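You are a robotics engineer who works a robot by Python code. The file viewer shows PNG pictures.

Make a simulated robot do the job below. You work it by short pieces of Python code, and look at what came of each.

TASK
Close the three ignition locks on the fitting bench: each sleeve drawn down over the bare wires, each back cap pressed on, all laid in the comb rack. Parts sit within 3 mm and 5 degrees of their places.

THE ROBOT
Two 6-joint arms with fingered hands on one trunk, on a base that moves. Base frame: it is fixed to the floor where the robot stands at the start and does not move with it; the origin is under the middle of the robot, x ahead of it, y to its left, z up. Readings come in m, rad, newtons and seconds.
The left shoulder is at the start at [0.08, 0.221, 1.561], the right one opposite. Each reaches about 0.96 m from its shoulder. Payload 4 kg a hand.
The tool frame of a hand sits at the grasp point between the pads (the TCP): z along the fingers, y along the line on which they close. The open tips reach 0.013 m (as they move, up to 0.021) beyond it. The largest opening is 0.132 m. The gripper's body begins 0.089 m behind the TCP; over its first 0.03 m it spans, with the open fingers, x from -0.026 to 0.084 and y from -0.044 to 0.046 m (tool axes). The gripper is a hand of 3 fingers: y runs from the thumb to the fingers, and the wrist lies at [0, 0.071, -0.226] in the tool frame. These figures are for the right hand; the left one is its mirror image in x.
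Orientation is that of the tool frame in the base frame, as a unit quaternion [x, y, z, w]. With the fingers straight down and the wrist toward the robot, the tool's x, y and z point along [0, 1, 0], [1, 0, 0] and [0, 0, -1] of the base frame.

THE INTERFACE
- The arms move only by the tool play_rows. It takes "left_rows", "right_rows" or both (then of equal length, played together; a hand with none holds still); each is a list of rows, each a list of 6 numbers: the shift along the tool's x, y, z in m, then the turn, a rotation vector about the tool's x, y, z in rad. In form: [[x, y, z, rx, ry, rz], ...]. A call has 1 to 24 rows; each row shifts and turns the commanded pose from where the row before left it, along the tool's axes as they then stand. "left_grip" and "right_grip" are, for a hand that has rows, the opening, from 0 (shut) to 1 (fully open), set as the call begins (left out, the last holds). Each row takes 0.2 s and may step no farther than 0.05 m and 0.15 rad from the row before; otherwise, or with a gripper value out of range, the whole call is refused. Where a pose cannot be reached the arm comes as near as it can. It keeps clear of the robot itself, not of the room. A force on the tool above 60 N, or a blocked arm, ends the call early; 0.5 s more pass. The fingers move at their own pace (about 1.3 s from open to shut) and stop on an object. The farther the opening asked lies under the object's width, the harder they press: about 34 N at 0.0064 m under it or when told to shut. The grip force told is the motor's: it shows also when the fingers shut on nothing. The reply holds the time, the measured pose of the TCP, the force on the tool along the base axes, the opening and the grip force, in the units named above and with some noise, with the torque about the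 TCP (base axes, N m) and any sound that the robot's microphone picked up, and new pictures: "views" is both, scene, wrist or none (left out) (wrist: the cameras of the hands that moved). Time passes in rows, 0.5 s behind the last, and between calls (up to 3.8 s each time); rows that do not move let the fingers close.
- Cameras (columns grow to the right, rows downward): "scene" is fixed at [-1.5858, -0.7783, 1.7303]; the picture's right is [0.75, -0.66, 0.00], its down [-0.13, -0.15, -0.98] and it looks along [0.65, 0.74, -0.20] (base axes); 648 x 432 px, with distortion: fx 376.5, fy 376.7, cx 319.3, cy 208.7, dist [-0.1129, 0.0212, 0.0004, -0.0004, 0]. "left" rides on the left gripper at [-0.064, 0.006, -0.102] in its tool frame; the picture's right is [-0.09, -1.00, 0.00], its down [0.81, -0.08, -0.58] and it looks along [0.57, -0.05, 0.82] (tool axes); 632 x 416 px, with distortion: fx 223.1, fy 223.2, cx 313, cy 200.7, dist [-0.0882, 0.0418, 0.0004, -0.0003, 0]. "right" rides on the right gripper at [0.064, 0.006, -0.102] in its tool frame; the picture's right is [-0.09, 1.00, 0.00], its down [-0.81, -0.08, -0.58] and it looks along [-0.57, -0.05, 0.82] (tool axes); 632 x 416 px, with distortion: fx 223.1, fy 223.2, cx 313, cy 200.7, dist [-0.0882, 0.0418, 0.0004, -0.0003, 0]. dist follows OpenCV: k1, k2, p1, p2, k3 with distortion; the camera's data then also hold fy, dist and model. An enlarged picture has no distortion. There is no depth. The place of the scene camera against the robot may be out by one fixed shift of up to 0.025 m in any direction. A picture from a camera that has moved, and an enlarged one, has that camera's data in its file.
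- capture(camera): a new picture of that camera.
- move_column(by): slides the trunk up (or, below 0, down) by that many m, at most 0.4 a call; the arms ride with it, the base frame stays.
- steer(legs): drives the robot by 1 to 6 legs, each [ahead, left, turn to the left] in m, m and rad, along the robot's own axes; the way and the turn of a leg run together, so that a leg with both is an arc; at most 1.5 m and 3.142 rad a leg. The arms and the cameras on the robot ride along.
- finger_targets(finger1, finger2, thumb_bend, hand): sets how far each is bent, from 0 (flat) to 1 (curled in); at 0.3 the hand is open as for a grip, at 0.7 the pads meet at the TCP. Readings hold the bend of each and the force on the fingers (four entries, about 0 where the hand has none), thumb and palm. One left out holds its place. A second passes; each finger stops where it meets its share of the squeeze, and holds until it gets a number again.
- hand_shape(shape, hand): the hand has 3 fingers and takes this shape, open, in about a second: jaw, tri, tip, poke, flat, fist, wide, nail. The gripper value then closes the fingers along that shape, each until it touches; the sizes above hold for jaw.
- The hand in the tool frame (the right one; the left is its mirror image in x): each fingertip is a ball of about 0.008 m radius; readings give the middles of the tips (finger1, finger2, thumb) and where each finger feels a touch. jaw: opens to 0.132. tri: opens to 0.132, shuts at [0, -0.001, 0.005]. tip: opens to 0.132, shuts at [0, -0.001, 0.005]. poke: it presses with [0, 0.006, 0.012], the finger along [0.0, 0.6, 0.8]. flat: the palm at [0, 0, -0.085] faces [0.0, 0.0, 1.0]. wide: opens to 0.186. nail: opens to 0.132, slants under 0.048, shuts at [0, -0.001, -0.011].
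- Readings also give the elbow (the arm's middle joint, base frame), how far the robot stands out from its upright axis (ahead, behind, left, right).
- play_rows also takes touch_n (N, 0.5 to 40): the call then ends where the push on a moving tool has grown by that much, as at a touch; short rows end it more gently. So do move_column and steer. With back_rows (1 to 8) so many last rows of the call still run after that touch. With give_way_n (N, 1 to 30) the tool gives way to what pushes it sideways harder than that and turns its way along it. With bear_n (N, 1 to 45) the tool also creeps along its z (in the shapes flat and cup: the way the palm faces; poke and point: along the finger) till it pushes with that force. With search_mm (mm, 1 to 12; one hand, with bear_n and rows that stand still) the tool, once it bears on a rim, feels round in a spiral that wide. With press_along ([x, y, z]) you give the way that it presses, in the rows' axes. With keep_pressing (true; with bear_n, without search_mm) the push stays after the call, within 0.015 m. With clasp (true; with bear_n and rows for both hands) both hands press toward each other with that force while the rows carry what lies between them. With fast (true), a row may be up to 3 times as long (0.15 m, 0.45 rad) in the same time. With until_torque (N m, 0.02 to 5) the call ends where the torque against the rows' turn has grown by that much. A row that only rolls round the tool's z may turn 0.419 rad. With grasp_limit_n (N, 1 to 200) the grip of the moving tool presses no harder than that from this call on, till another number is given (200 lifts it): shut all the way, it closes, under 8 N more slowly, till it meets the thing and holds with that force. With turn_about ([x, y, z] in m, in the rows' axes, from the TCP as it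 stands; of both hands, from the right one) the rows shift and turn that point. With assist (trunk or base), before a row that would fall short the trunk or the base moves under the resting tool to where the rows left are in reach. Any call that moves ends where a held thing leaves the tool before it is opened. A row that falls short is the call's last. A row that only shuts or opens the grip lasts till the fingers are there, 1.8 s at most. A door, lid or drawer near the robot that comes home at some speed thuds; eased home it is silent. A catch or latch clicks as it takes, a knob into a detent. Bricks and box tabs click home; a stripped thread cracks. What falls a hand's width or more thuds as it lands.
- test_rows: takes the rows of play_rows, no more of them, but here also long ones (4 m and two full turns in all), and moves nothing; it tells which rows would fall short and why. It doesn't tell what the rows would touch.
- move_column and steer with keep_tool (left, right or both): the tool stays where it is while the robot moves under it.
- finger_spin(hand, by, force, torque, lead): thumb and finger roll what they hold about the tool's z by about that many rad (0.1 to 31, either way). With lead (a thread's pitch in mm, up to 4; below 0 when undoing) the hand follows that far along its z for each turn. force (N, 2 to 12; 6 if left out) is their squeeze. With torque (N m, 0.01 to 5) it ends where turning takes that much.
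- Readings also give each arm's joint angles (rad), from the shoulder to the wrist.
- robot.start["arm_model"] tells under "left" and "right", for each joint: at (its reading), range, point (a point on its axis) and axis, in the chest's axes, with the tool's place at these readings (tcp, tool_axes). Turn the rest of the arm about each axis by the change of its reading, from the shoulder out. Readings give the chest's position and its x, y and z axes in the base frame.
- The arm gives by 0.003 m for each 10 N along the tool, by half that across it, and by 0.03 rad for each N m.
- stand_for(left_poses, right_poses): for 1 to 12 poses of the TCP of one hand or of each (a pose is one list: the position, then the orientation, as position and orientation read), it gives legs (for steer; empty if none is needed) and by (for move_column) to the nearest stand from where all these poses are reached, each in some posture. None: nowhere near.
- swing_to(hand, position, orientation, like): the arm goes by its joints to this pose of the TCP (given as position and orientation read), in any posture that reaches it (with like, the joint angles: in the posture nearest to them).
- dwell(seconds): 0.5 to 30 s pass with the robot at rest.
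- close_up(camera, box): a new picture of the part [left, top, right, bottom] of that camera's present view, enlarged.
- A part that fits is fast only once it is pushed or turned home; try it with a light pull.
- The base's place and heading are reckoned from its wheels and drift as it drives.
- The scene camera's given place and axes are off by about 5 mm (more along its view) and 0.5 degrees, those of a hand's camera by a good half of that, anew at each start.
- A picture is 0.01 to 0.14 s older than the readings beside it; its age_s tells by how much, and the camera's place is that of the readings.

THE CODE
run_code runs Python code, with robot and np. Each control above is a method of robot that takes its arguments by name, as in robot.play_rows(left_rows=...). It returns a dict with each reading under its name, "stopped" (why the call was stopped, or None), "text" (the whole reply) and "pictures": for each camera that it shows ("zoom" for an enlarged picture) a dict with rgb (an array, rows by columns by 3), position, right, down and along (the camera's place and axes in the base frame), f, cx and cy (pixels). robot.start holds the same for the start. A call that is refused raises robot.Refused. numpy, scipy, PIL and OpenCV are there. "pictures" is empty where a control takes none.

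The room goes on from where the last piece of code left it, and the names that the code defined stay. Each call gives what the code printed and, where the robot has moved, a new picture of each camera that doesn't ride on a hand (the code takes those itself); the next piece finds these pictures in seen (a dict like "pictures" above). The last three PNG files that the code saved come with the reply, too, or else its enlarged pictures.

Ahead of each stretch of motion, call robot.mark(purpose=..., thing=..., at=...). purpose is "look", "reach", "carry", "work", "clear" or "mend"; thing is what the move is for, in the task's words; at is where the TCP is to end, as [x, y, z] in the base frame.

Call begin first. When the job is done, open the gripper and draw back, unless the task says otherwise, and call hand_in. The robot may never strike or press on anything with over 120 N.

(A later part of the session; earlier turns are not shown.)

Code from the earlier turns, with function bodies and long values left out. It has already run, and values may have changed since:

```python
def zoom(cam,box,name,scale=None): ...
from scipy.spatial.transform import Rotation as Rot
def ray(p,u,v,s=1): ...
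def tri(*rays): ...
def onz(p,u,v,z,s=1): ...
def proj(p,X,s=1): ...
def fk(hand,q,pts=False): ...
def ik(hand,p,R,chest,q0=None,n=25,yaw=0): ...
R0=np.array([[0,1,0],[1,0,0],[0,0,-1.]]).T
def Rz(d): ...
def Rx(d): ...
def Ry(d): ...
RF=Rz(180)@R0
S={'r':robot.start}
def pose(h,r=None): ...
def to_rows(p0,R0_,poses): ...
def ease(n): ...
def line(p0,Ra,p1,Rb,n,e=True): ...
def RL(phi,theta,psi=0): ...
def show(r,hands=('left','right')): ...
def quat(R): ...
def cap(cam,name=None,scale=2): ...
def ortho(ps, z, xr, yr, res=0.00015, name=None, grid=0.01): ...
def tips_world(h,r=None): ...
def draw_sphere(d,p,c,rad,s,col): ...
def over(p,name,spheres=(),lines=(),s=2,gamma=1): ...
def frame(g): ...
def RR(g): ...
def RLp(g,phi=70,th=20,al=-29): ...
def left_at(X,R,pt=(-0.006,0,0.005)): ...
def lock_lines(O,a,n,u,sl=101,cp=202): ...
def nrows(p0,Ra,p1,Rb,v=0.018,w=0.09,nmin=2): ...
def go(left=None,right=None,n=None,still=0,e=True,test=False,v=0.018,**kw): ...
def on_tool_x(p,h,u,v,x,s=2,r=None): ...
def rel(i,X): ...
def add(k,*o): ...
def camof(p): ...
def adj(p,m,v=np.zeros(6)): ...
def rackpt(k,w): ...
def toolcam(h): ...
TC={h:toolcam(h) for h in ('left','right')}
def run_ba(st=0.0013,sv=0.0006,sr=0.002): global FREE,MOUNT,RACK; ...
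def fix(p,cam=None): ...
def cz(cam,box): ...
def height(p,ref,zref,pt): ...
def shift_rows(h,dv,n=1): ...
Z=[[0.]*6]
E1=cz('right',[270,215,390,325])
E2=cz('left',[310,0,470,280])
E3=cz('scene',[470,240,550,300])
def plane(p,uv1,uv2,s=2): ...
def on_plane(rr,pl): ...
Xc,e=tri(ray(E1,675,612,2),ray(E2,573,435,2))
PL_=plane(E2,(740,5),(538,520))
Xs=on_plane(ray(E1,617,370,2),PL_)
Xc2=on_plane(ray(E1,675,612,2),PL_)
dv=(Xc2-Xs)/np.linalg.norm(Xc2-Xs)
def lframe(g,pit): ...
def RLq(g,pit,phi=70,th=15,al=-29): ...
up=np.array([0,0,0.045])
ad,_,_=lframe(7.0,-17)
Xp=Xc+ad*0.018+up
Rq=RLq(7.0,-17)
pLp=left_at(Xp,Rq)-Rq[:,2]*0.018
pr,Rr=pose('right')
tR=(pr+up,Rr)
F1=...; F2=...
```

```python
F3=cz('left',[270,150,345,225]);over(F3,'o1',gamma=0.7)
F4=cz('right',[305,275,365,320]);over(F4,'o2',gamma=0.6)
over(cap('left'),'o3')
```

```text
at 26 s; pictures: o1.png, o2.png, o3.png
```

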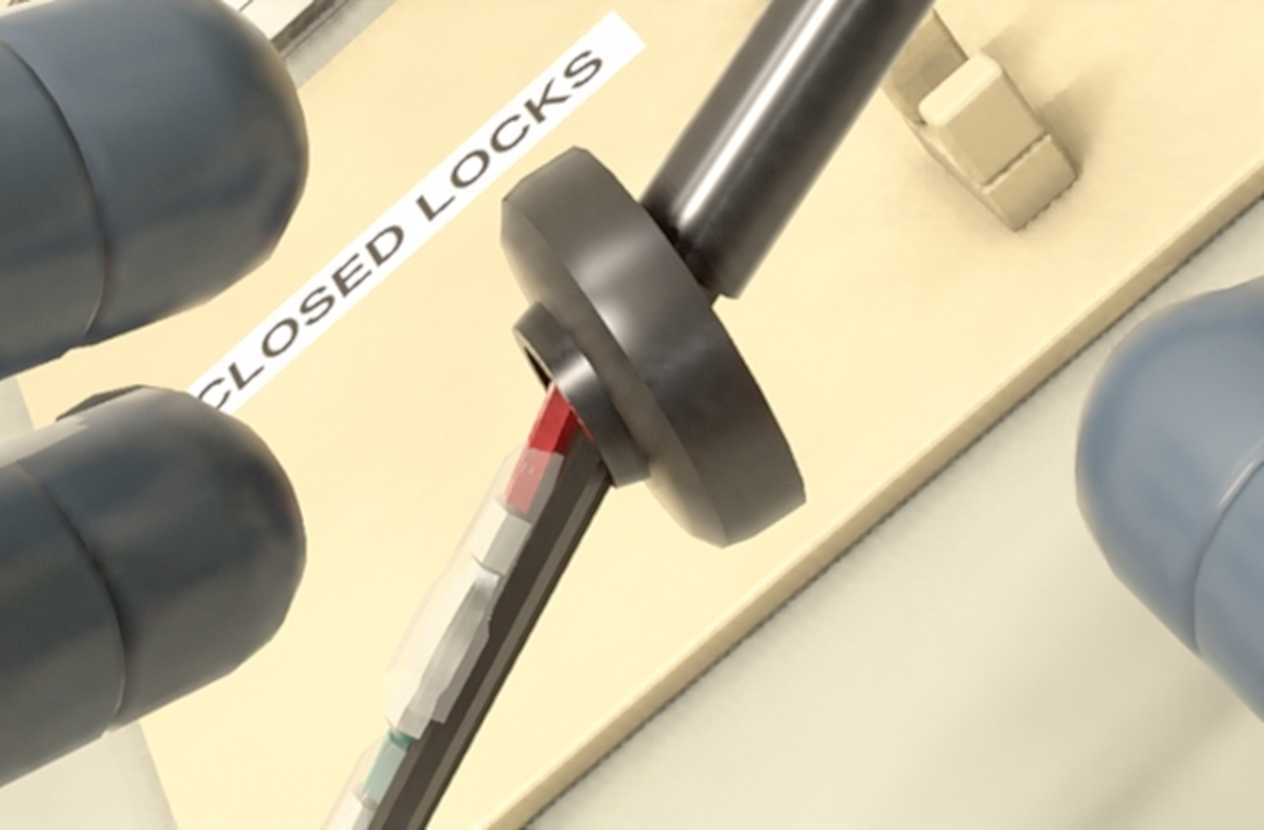

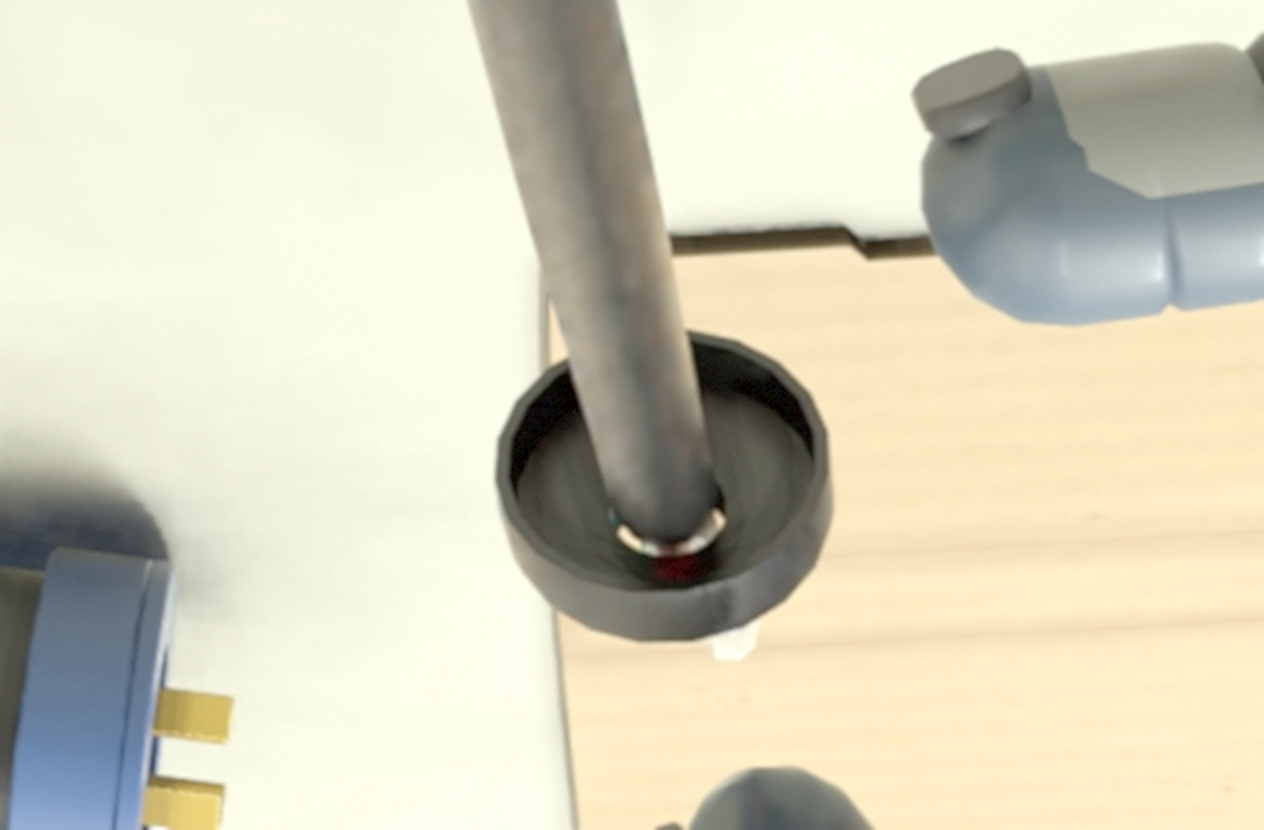

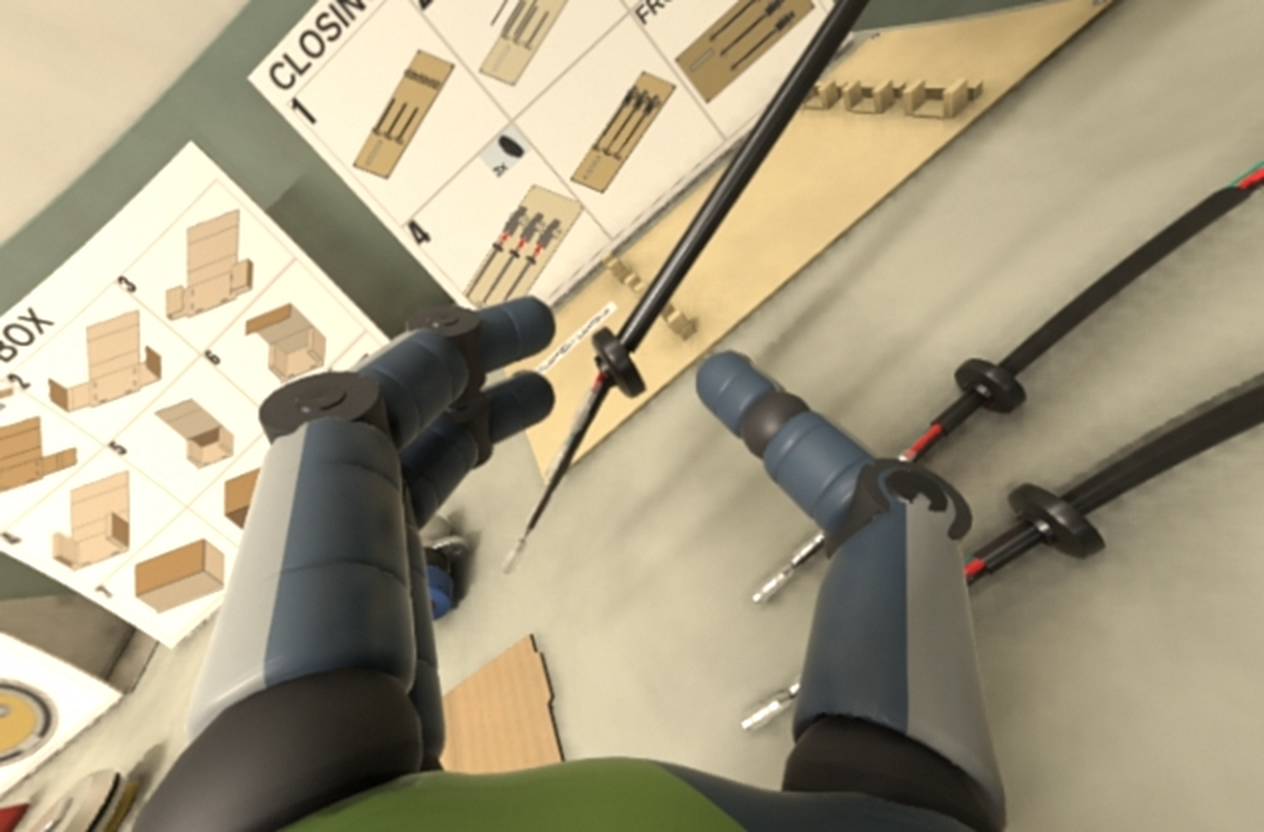

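```python
TCF={h:adj(TC[h],MOUNT[h]) for h in TC}
def in_tool(p,h):
    q=dict(p)
    for k in ('position','right','down','along'): q[k]=TCF[h][k]
    return q
def at_pose(p,h,P):
    q=in_tool(p,h);pt,R=P;q['position']=pt+R@q['position']
    for k in ('right','down','along'): q[k]=R@q[k]
    return q
Xc,e=tri(ray(F4,662,462,2),ray(F3,690,325,2));print('cap rim centre',Xc,e)
PL_=plane(F2,(910,0),(606,468))
Xs=on_plane(ray(F1,610,362,2),PL_);Xe=on_plane(ray(F3,690,258,2),plane(F1,(610,362),(680,650)));print('sleeve front',Xs,'rear',Xe,np.linalg.norm(Xe-Xs))
pr,Rr=pose('right');Hh=pr+Rr@[-0.0365,0.001,0.003];dv=Xe-Hh;Ln=np.linalg.norm(dv);dv/=Ln
print('hinge',Hh,Ln,np.degrees(np.arcsin(dv[2])),np.degrees(np.arctan2(-dv[0],dv[1])))
def right_for(hinge,g,pit,ht=(-0.0365,0.001,0.003)):
    R=Rz(g)@Rx(pit)@RF;return np.array(hinge)-R@np.array(ht),R
al_,_,_=lframe(7.0,0)
H2=Xe-al_*Ln
tR=right_for(H2,4.0,19)
R3=RLq(7.0,0,70,8,0)
X3=H2+al_*0.135
pL3=left_at(X3,R3,(0,0,0.005))-R3[:,2]*0.02
print(H2,tR[0],pL3)
go(left=(pL3,R3),right=tR,test=True)
print(ik('right',tR[0],tR[1],np.array(S['r']['chest position']),q0=S['r']['right_joint angles']))
```

```text
cap rim centre [0.772  0.2578 0.9052] [0.0017, 0.0017]
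sleeve front [0.7882 0.1269 0.9517] rear [0.7711 0.2559 0.9115] 0.13619343050300622
hinge [0.7948 0.0872 0.9613] 0.1774443355614815 -16.302392611387468 7.985250091700121
[0.7927 0.0798 0.9115] [0.7962 0.0444 0.9024] [0.7528 0.2144 0.9199]
every row is in reach
left fingertips at the last pose, as now bent (base frame): [[0.767, 0.204, 0.946], [0.767, 0.228, 0.945], [0.747, 0.214, 0.893]]
right fingertips at the last pose, as now bent (base frame): [[0.784, 0.033, 0.894], [0.78, 0.055, 0.903], [0.812, 0.046, 0.9]]
(array([-0.3522,  0.2734,  0.    ,  1.927 ,  0.0617, -1.4456, -2.7202]), np.float64(2.286217649345299e-12))
at 26 s; pictures: scene
```

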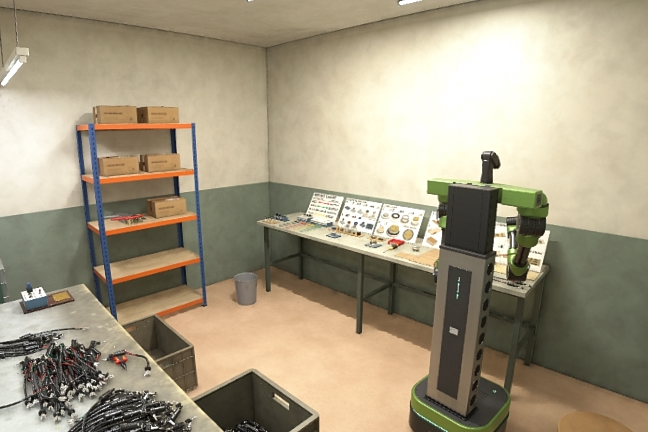

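```python
robot.mark(purpose='mend',thing='ignition lock: level the lead so that its loose back cap stays on',at=[float(v) for v in tR[0]])
r=go(left=(pL3,R3),right=tR,n=9,still=2)
G1=cz('right',[270,215,390,325]);G2=cz('left',[240,0,400,260])
over(G1,'o1',gamma=0.7,spheres=[(c,0.008) for c in tips_world('left')]);over(G2,'o2',gamma=0.7,spheres=[(c,0.008) for c in tips_world('left')])
over(cap('left'),'o3')
```

```text
t 28.4 stopped: None
  left [0.7534 0.215  0.9197] F [0.9, -0.2, -0.4] T [-0.04, 0.01, -0.02] gap 0.0401 grip 0.0 q [-0.143, -0.293, 0.0, 2.396, -0.024, -1.573, 0.143]
  right [0.7957 0.0429 0.9021] F [0.6, -0.4, 0.4] T [-0.03, -0.03, -0.02] gap 0.0191 grip 33.9 q [-0.351, 0.265, 0.0, 1.95, 0.058, -1.456, -2.71]
  | left_mean force: [-0.07, -0.17, -0.2] | right_mean force: [0.11, 0.14, -0.86] | right_touch: [[0.011, 0.0069, 0.004], [-0.0122, 0.01, 0.0035], [0.0, -0.012, 0.0033]] | left joints allow a turn about the tool's z of: [3.142, -2.618] | right joints allow a turn about the tool's z of: [1.047, -0.175]
at 29 s; pictures: scene, o1.png, o2.png, o3.png
```

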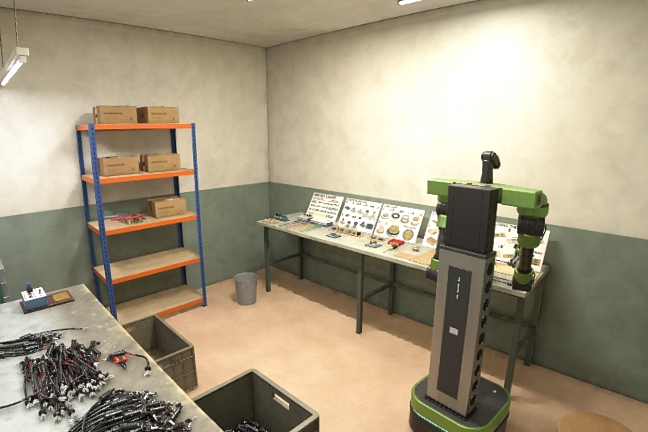

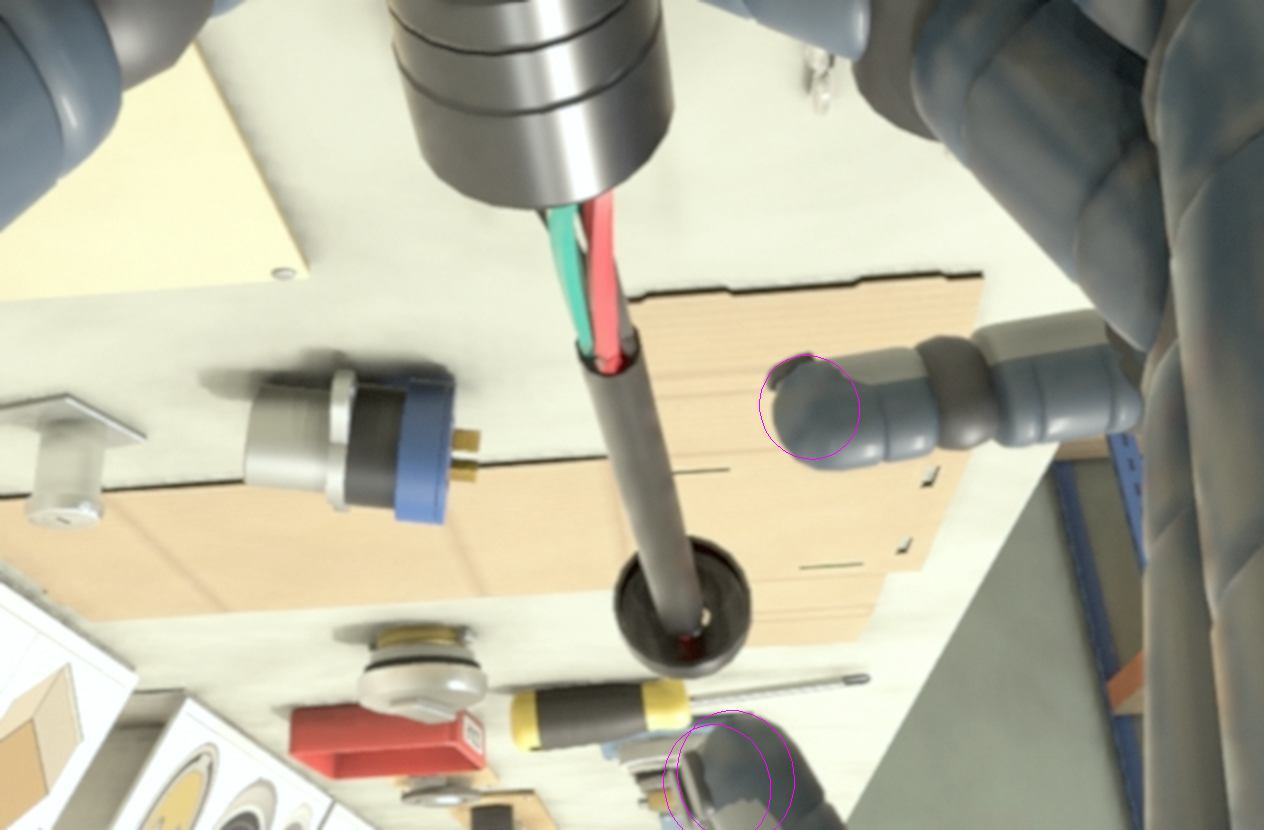

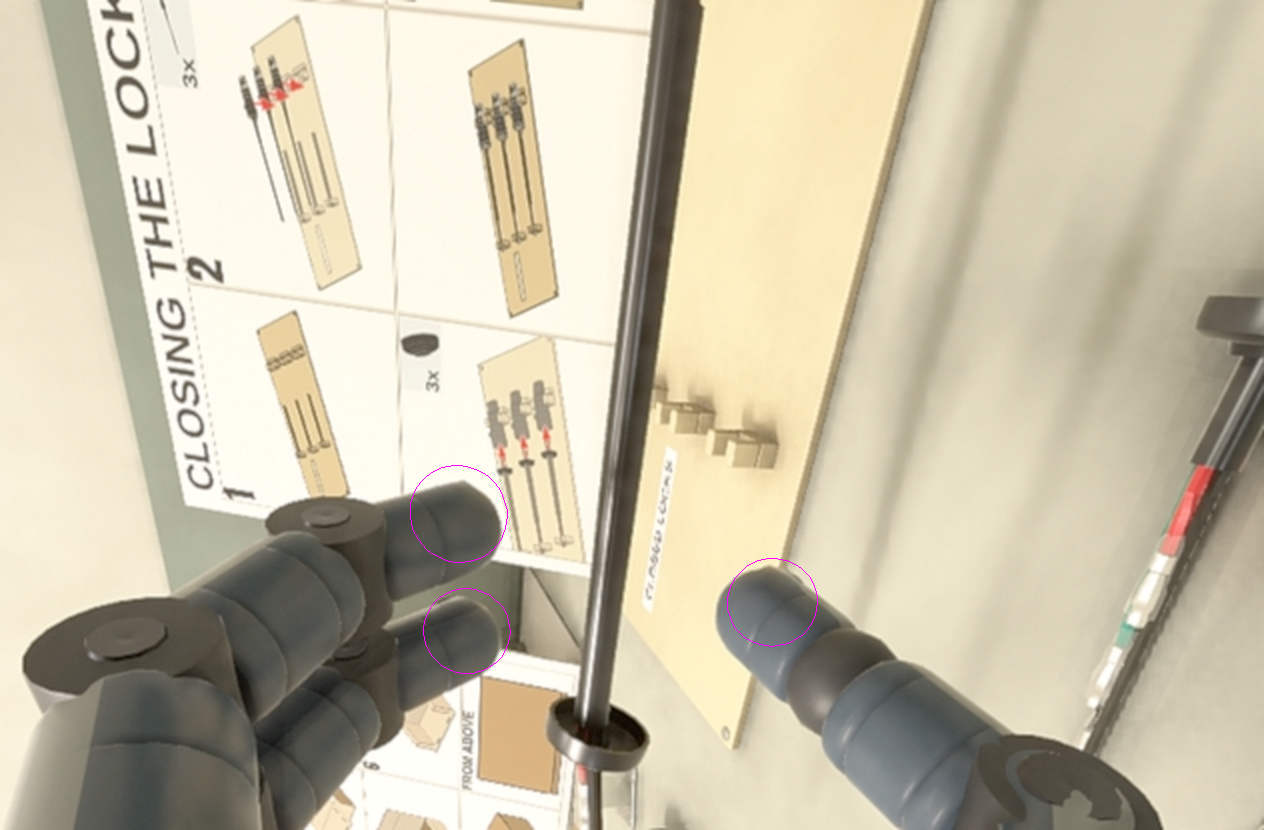

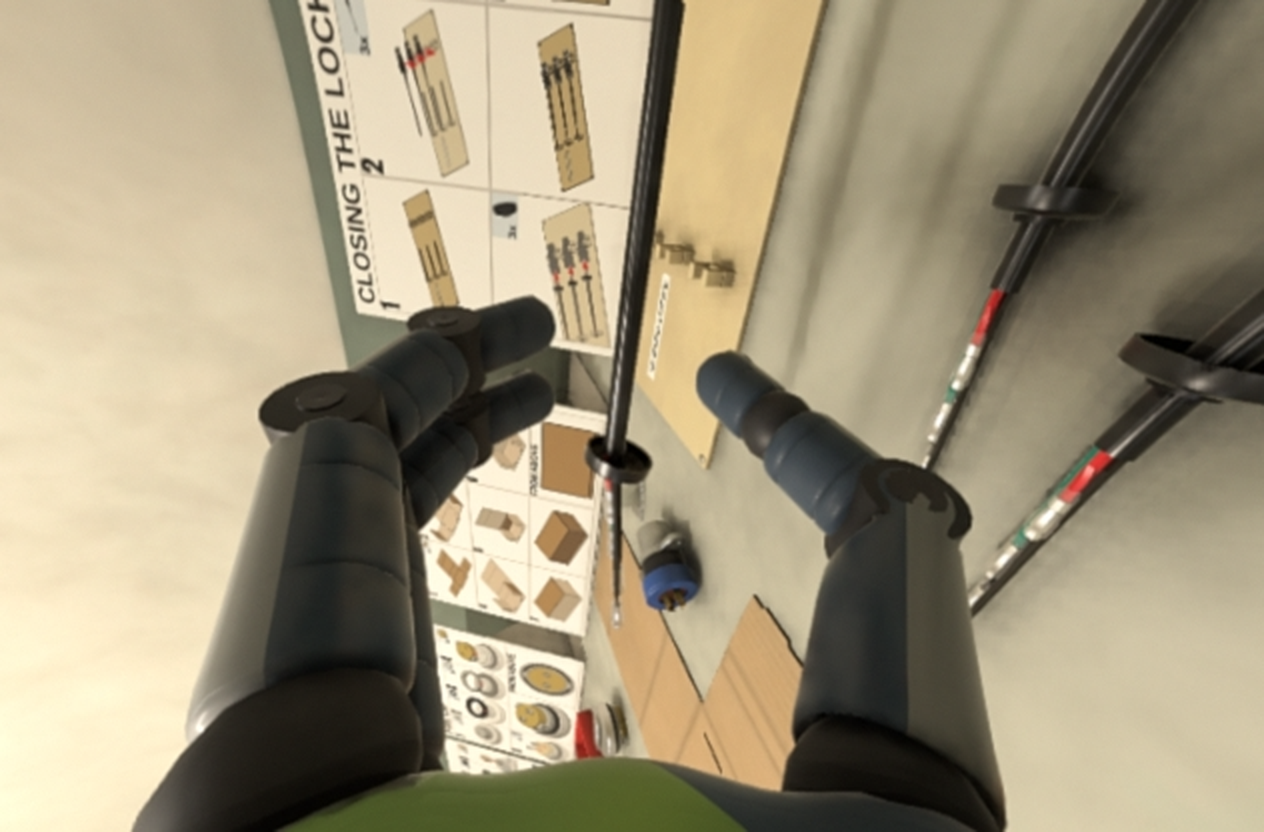

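```python
def line2(P1,P2):
    d=np.cross(P1[1],P2[1]);d/=np.linalg.norm(d)
    if d[1]<0:d=-d
    X=np.linalg.solve(np.array([P1[1],P2[1],d]),[P1[1]@P1[0],P2[1]@P2[0],d@P1[0]])
    return X,d
def angs(d): return round(float(np.degrees(np.arctan2(-d[0],d[1]))),2),round(float(np.degrees(np.arcsin(d[2]))),2)
def foot(L,X): return L[0]+L[1]*((X-L[0])@L[1])
def along(L,rr): return tri(L,rr)[0]
Ld=line2(plane(G1,(607,350),(683,620)),plane(G2,(678,2),(593,715)))
pr,Rr=pose('right');Hh=pr+Rr@[-0.0365,0.001,0.003]
print('yaw,pitch',angs(Ld[1]),'hinge',Hh,foot(Ld,Hh))
Hf=foot(Ld,Hh)
print('sleeve front',(along(Ld,ray(G1,607,350,2))-Hf)@Ld[1],'cap',(along(Ld,ray(G2,598,728,2))-Hf)@Ld[1])
pl,Rl=pose('left');print('lead in left tool',Rl.T@(foot(Ld,pl)-pl),Rl.T@Ld[1])
# depth from the sleeve's width
for p,e1,e2 in [(G2,(622,300),(666,304)),(G2,(594,560),(629,562))]:
    d1=ray(p,*e1,2)[1];d2=ray(p,*e2,2)[1];c=(d1+d2)/2;X=along(Ld,(p['position'],c/np.linalg.norm(c)))
    print('dia',np.linalg.norm(d1-d2)*np.linalg.norm(X-p['position']))
```

```text
yaw,pitch (7.74, 0.93) hinge [0.7925 0.0782 0.9113] [0.7918 0.0781 0.9117]
sleeve front 0.05203375192685761 cap 0.18056715583415187
lead in left tool [0.0032 0.0013 0.0202] [ 0.9877  0.0169 -0.1556]
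dia 0.0075940279818493646
dia 0.00708636781623979
at 29 s; pictures: none, as the robot has not moved
```

```python
R3=RLq(*angs(Ld[1]),70,8,0)
X3=Hf+Ld[1]*0.135
p3=left_at(X3,R3,(0,0,0.003))
robot.mark(purpose='reach',thing='sleeve',at=[float(v) for v in p3])
r=go(left=(p3,R3),n=3,left_grip=0.17)
r=robot.play_rows(left_rows=Z,left_grip=0.0,grasp_limit_n=20);show(r)
print(r['left_bend'],r['left_finger forces'],r['left_fingertips'])
G1=cz('right',[270,215,390,325]);G2=cz('left',[250,120,380,260])
over(G1,'o1',gamma=0.7);over(G2,'o2',gamma=0.7)
```

```text
t 29.8 stopped: None
  left [0.7689 0.2118 0.9155] F [0.3, 0.0, 0.2] T [-0.01, -0.03, -0.01] gap 0.022 grip 0.1 q [-0.168, -0.244, 0.0, 2.344, -0.059, -1.574, 0.161]
  right [0.7957 0.0428 0.9021] F [-0.1, 0.4, -1.4] T [-0.02, 0.0, 0.0] gap 0.0191 grip 34.1 q [-0.351, 0.265, 0.0, 1.95, 0.058, -1.456, -2.71]
  | right_touch: [[0.0107, 0.0071, 0.0035], [-0.0127, 0.0105, 0.0036], [-0.0004, -0.0117, 0.0027]] | left joints allow a turn about the tool's z of: [3.142, -2.618]
t 31.3 stopped: None
  left [0.7688 0.2118 0.9154] F [-0.2, 0.4, -0.4] T [0.01, -0.02, -0.01] gap 0.0013 grip 19.3 q [-0.168, -0.246, 0.0, 2.344, -0.058, -1.574, 0.161]
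  right [0.7958 0.0427 0.902 ] F [-0.3, -0.4, -0.3] T [-0.08, 0.04, -0.03] gap 0.0187 grip 34.0 q [-0.351, 0.265, 0.0, 1.95, 0.058, -1.456, -2.71]
  | left_mean force: [-0.09, 0.02, -0.17] | right_mean force: [0.18, -0.16, -0.79] | right_touch: [[0.0119, 0.0053, 0.0031], [-0.0121, 0.0084, 0.0026], [-0.0004, -0.0132, 0.0046]] | left joints allow a turn about the tool's z of: [3.142, -2.618]
[0.72, 0.72, 0.77] [0.1, 0.0, 0.1, 0.0, 0.0, 0.1] [[-0.0116, 0.0022, 0.0032], [0.012, 0.0032, 0.0029], [-0.0007, -0.0027, 0.0007]]
at 31 s; pictures: scene, o1.png, o2.png
```

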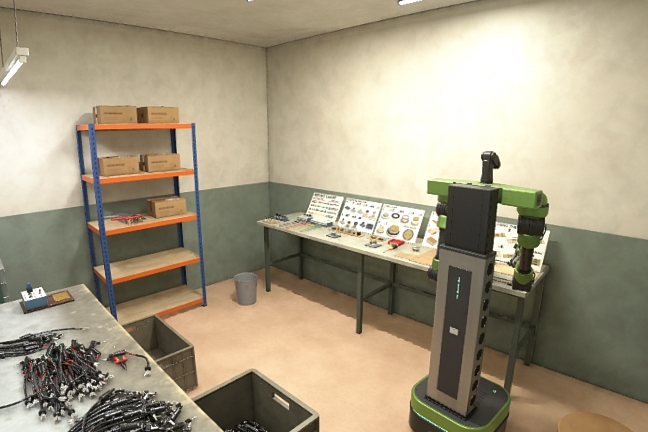

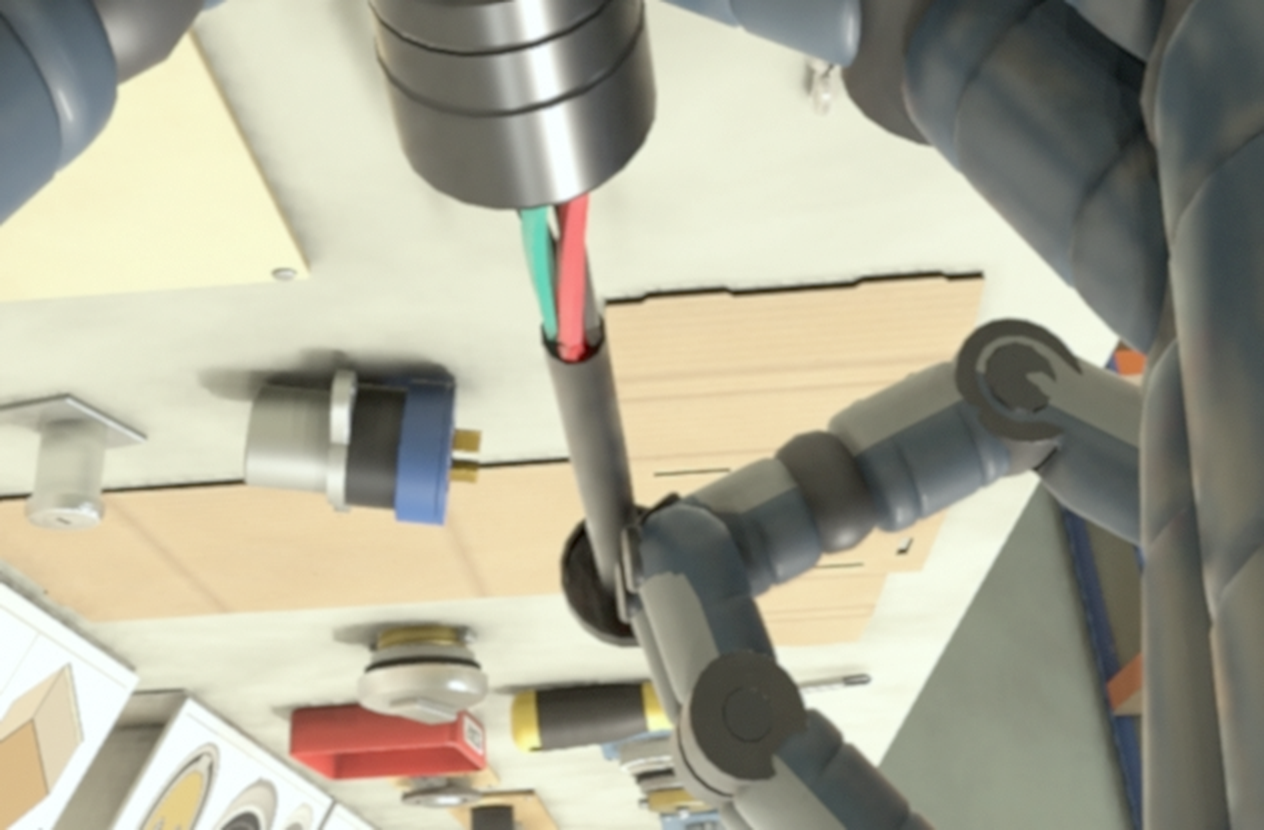

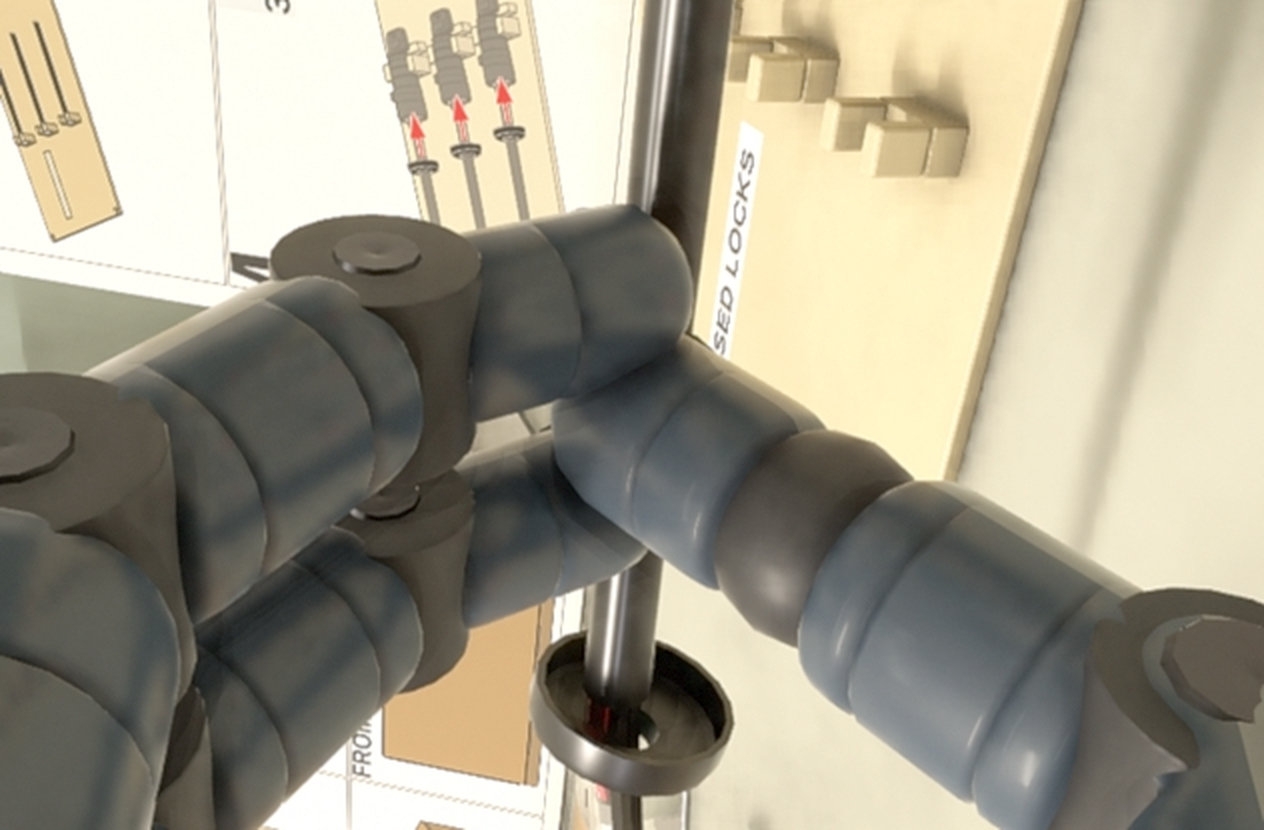

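```python
pl,Rl=pose('left')
robot.mark(purpose='mend',thing='sleeve',at=[float(v) for v in pl+Rl[:,2]*0.005])
r=robot.play_rows(left_rows=Z*1+[[0,0,0.0025,0,0,0]]*2+Z*2,left_grip=0.15);show(r)
print(r['left_bend'],r['left_fingertips'])
G1=cz('right',[290,245,380,315]);G2=cz('left',[250,120,380,260])
over(G1,'o1',gamma=0.7,spheres=[(c,0.008) for c in tips_world('left')]);over(G2,'o2',gamma=0.7,spheres=[(c,0.008) for c in tips_world('left')])
```

```text
t 33.1 stopped: None
  left [0.7745 0.2105 0.9136] F [0.7, -0.6, 0.4] T [0.0, -0.03, -0.03] gap 0.0208 grip 0.0 q [-0.162, -0.234, 0.0, 2.327, -0.056, -1.567, 0.157]
  right [0.7958 0.0427 0.902 ] F [0.2, 0.2, -0.6] T [-0.04, -0.01, 0.02] gap 0.0187 grip 34.3 q [-0.351, 0.265, 0.0, 1.95, 0.058, -1.456, -2.71]
  | left_mean force: [-0.1, 0.21, 0.0] | right_mean force: [0.17, 0.13, -0.07] | right_touch: [[0.0111, 0.0064, 0.0032], [-0.0115, 0.0089, 0.0026], [-0.0005, -0.0126, 0.0039]] | left joints allow a turn about the tool's z of: [3.142, -2.618]
[0.64, 0.64, 0.64] [[-0.012, 0.0175, 0.0052], [0.012, 0.018, 0.0051], [-0.0003, -0.0192, 0.0041]]
at 33 s; pictures: scene, o1.png, o2.png
```

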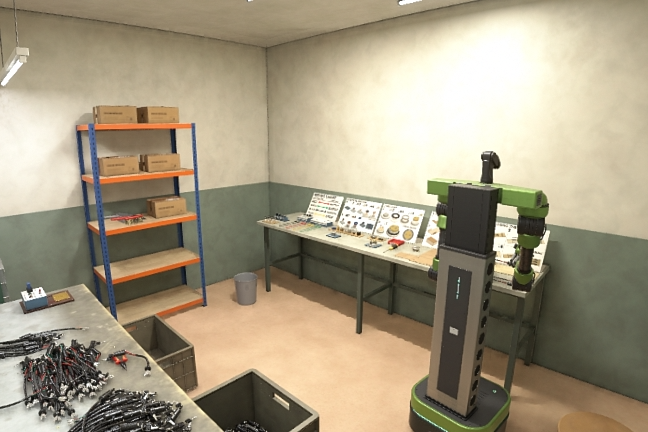

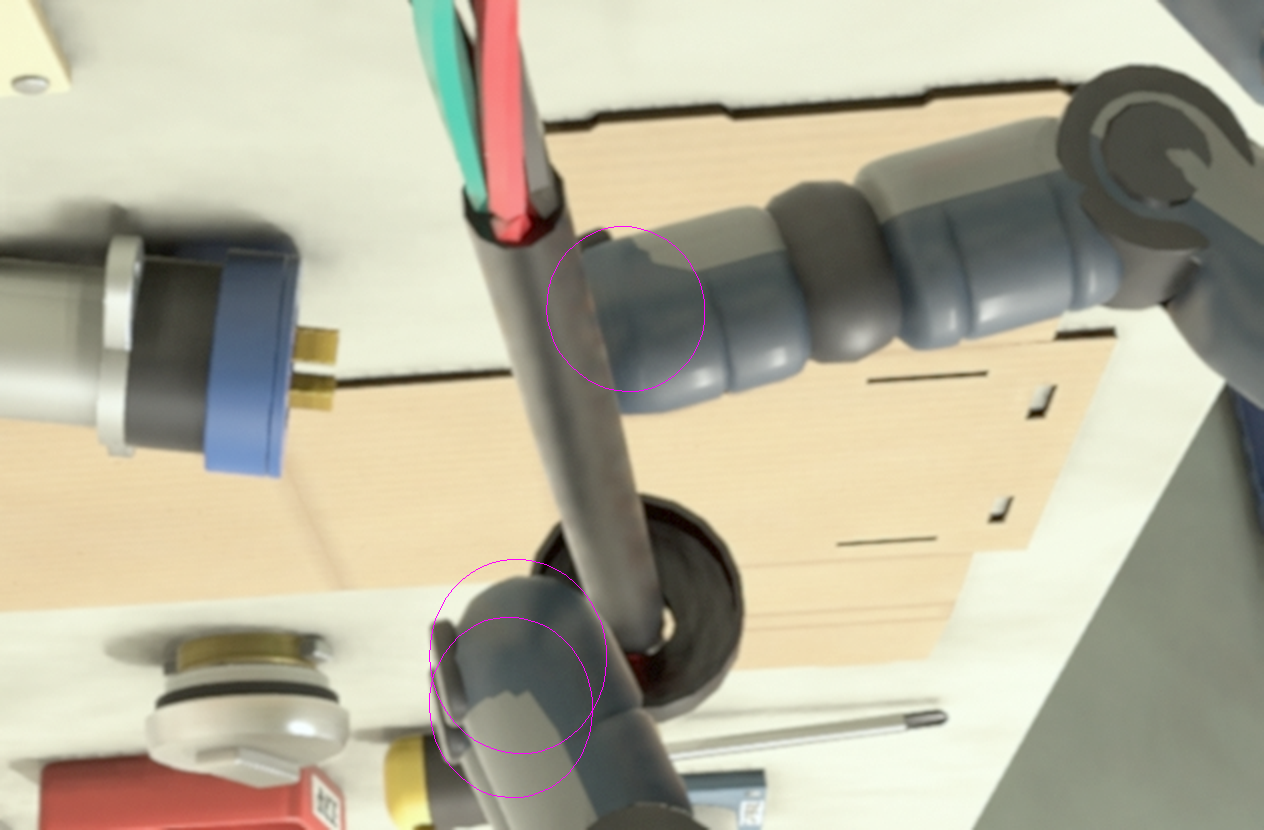

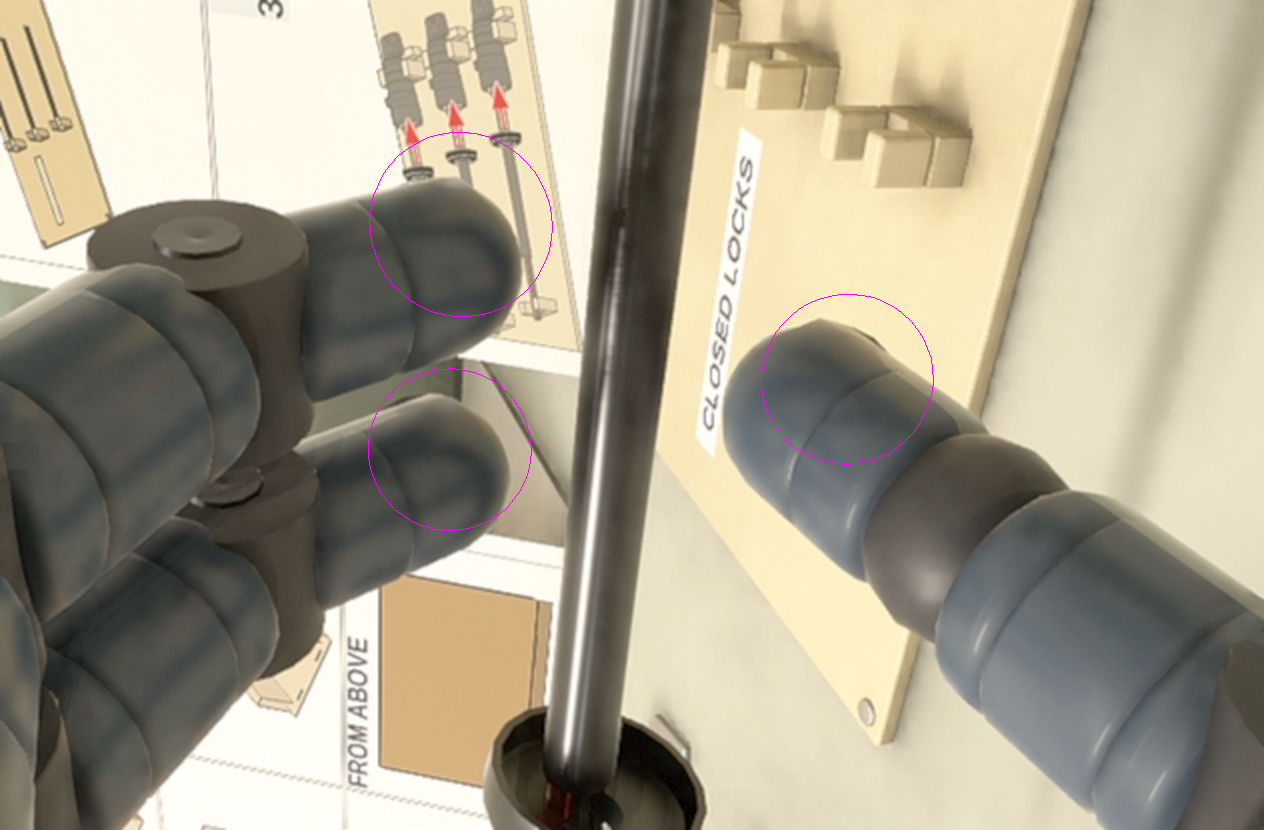

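```python
r=robot.play_rows(left_rows=Z,left_grip=0.0,grasp_limit_n=6);show(r)
print(r['left_bend'],r['left_finger forces'],r['left_fingertips'])
G1=cz('right',[290,245,380,315]);G2=cz('left',[250,120,380,260])
over(G1,'o1',gamma=0.7);over(G2,'o2',gamma=0.7)
```

```text
t 34.6 stopped: None
  left [0.7745 0.2104 0.9136] F [0.5, 0.4, 0.3] T [0.0, 0.01, -0.02] gap 0.0035 grip 5.7 q [-0.162, -0.234, 0.0, 2.327, -0.056, -1.567, 0.157]
  right [0.7957 0.0427 0.902 ] F [-0.4, -0.1, -0.8] T [-0.04, 0.02, -0.02] gap 0.0187 grip 34.2 q [-0.351, 0.265, 0.0, 1.95, 0.058, -1.456, -2.71]
  | left_mean force: [0.11, 0.05, -0.21] | left_touch: [[-0.0117, 0.0048, 0.0035], [0.0105, 0.0037, 0.002], [-0.0002, -0.0043, 0.0028]] | right_mean force: [0.01, 0.05, -0.81] | right_touch: [[0.0105, 0.0059, 0.0032], [-0.0115, 0.0095, 0.0028], [-0.0004, -0.0128, 0.0043]] | left joints allow a turn about the tool's z of: [3.142, -2.618]
[0.69, 0.69, 0.68] [2.8, 2.7, 0.1, 0.0, 5.7, 0.1] [[-0.0124, 0.0094, 0.0044], [0.0125, 0.0086, 0.0066], [0.0003, -0.0114, 0.0038]]
at 35 s; pictures: scene, o1.png, o2.png
```

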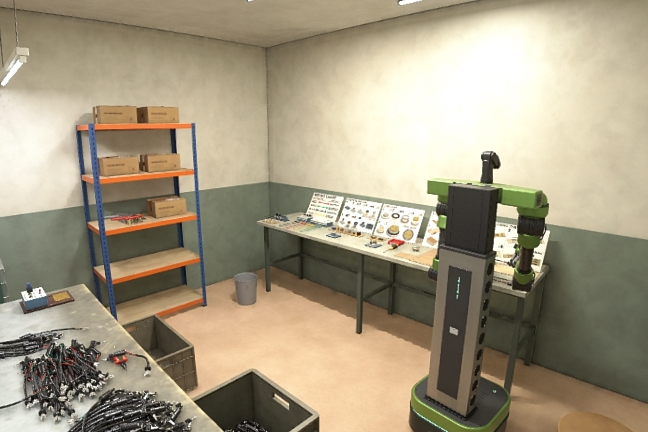

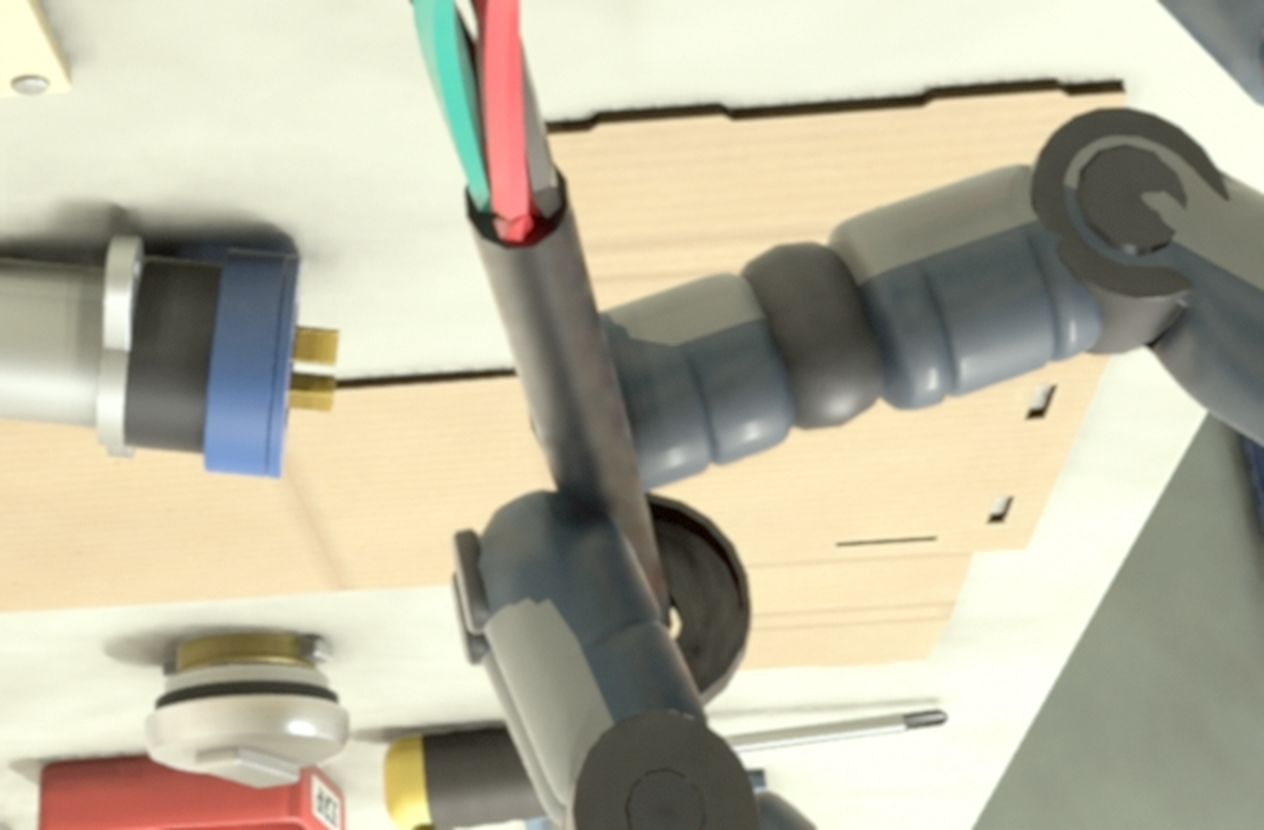

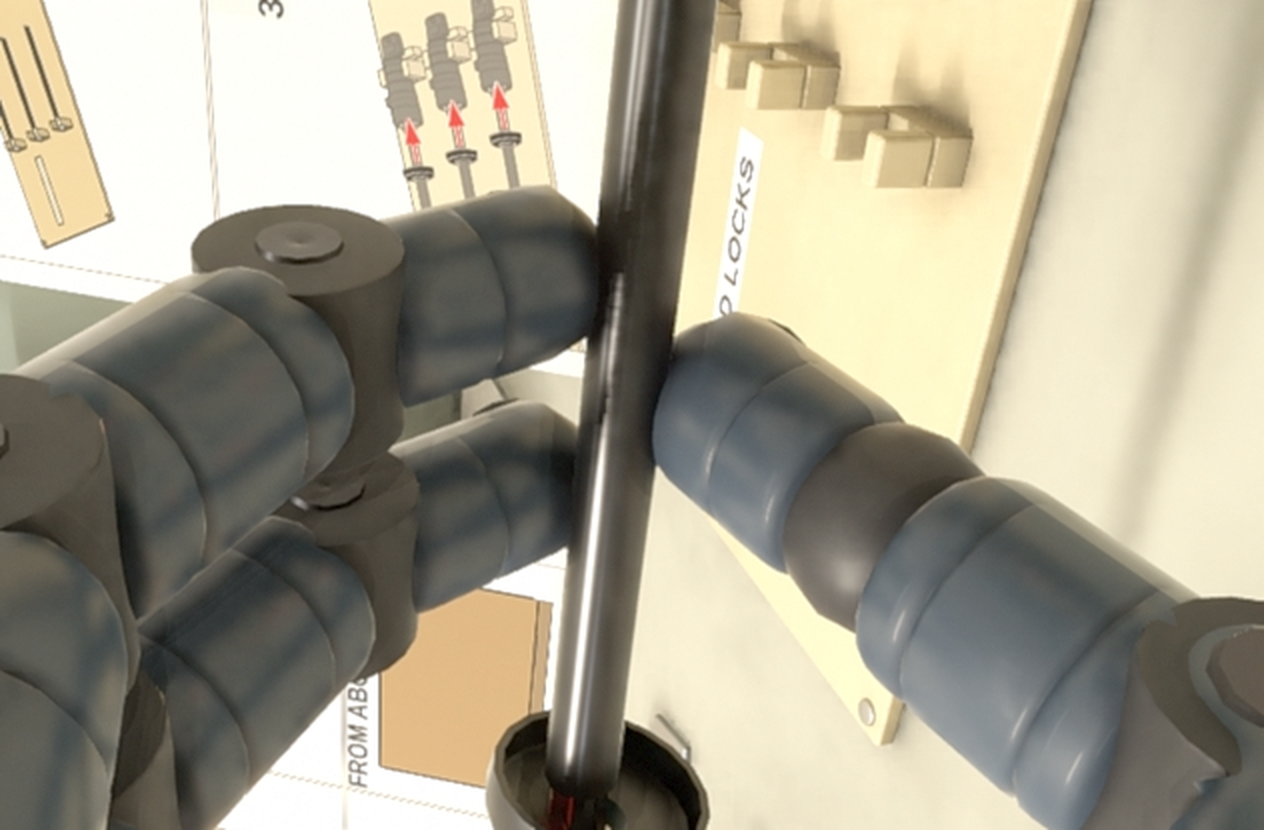

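```python
pl,Rl=pose('left');pr,Rr=pose('right')
Hh=pr+Rr@[-0.0365,-0.0005,0.003];Pp=pl+Rl@[0,0,0.002]
dd=(Hh-Pp)/np.linalg.norm(Hh-Pp);print(angs(-dd),np.linalg.norm(Hh-Pp))
robot.mark(purpose='work',thing='sleeve',at=[float(v) for v in pl+dd*0.05])
r=robot.play_rows(left_rows=shift_rows('left',dd*0.055,11),left_grip=0.0,grasp_limit_n=16,touch_n=9);show(r)
print('moved',(pose('left')[0]-pl)@dd,r['left_finger forces'])
G1=cz('right',[260,215,380,320]);G2=fix(cap('left'),'left')
over(G1,'o1',gamma=0.7);over(G2,'o2',gamma=0.7)
```

```text
(7.59, 0.74) 0.13344643678577478
t 37.3 stopped: None
  left [0.7826 0.1563 0.9118] F [1.2, -0.1, 0.7] T [0.02, -0.01, -0.02] gap 0.001 grip 16.0 q [-0.349, -0.175, 0.0, 2.272, -0.148, -1.587, 0.318]
  right [0.7957 0.0428 0.902 ] F [-0.9, -0.4, -0.7] T [-0.04, -0.02, 0.0] gap 0.0186 grip 34.1 q [-0.351, 0.265, 0.0, 1.951, 0.058, -1.456, -2.712]
  | right_touch: [[0.011, 0.0064, 0.0044], [-0.0113, 0.0092, 0.0032], [-0.0006, -0.0126, 0.0037]] | left joints allow a turn about the tool's z of: [3.491, -2.269]
moved 0.05471468977533972 [0.0, 0.0, 0.1, 0.1, 0.1, 0.1]
at 37 s; pictures: scene, o1.png, o2.png
```

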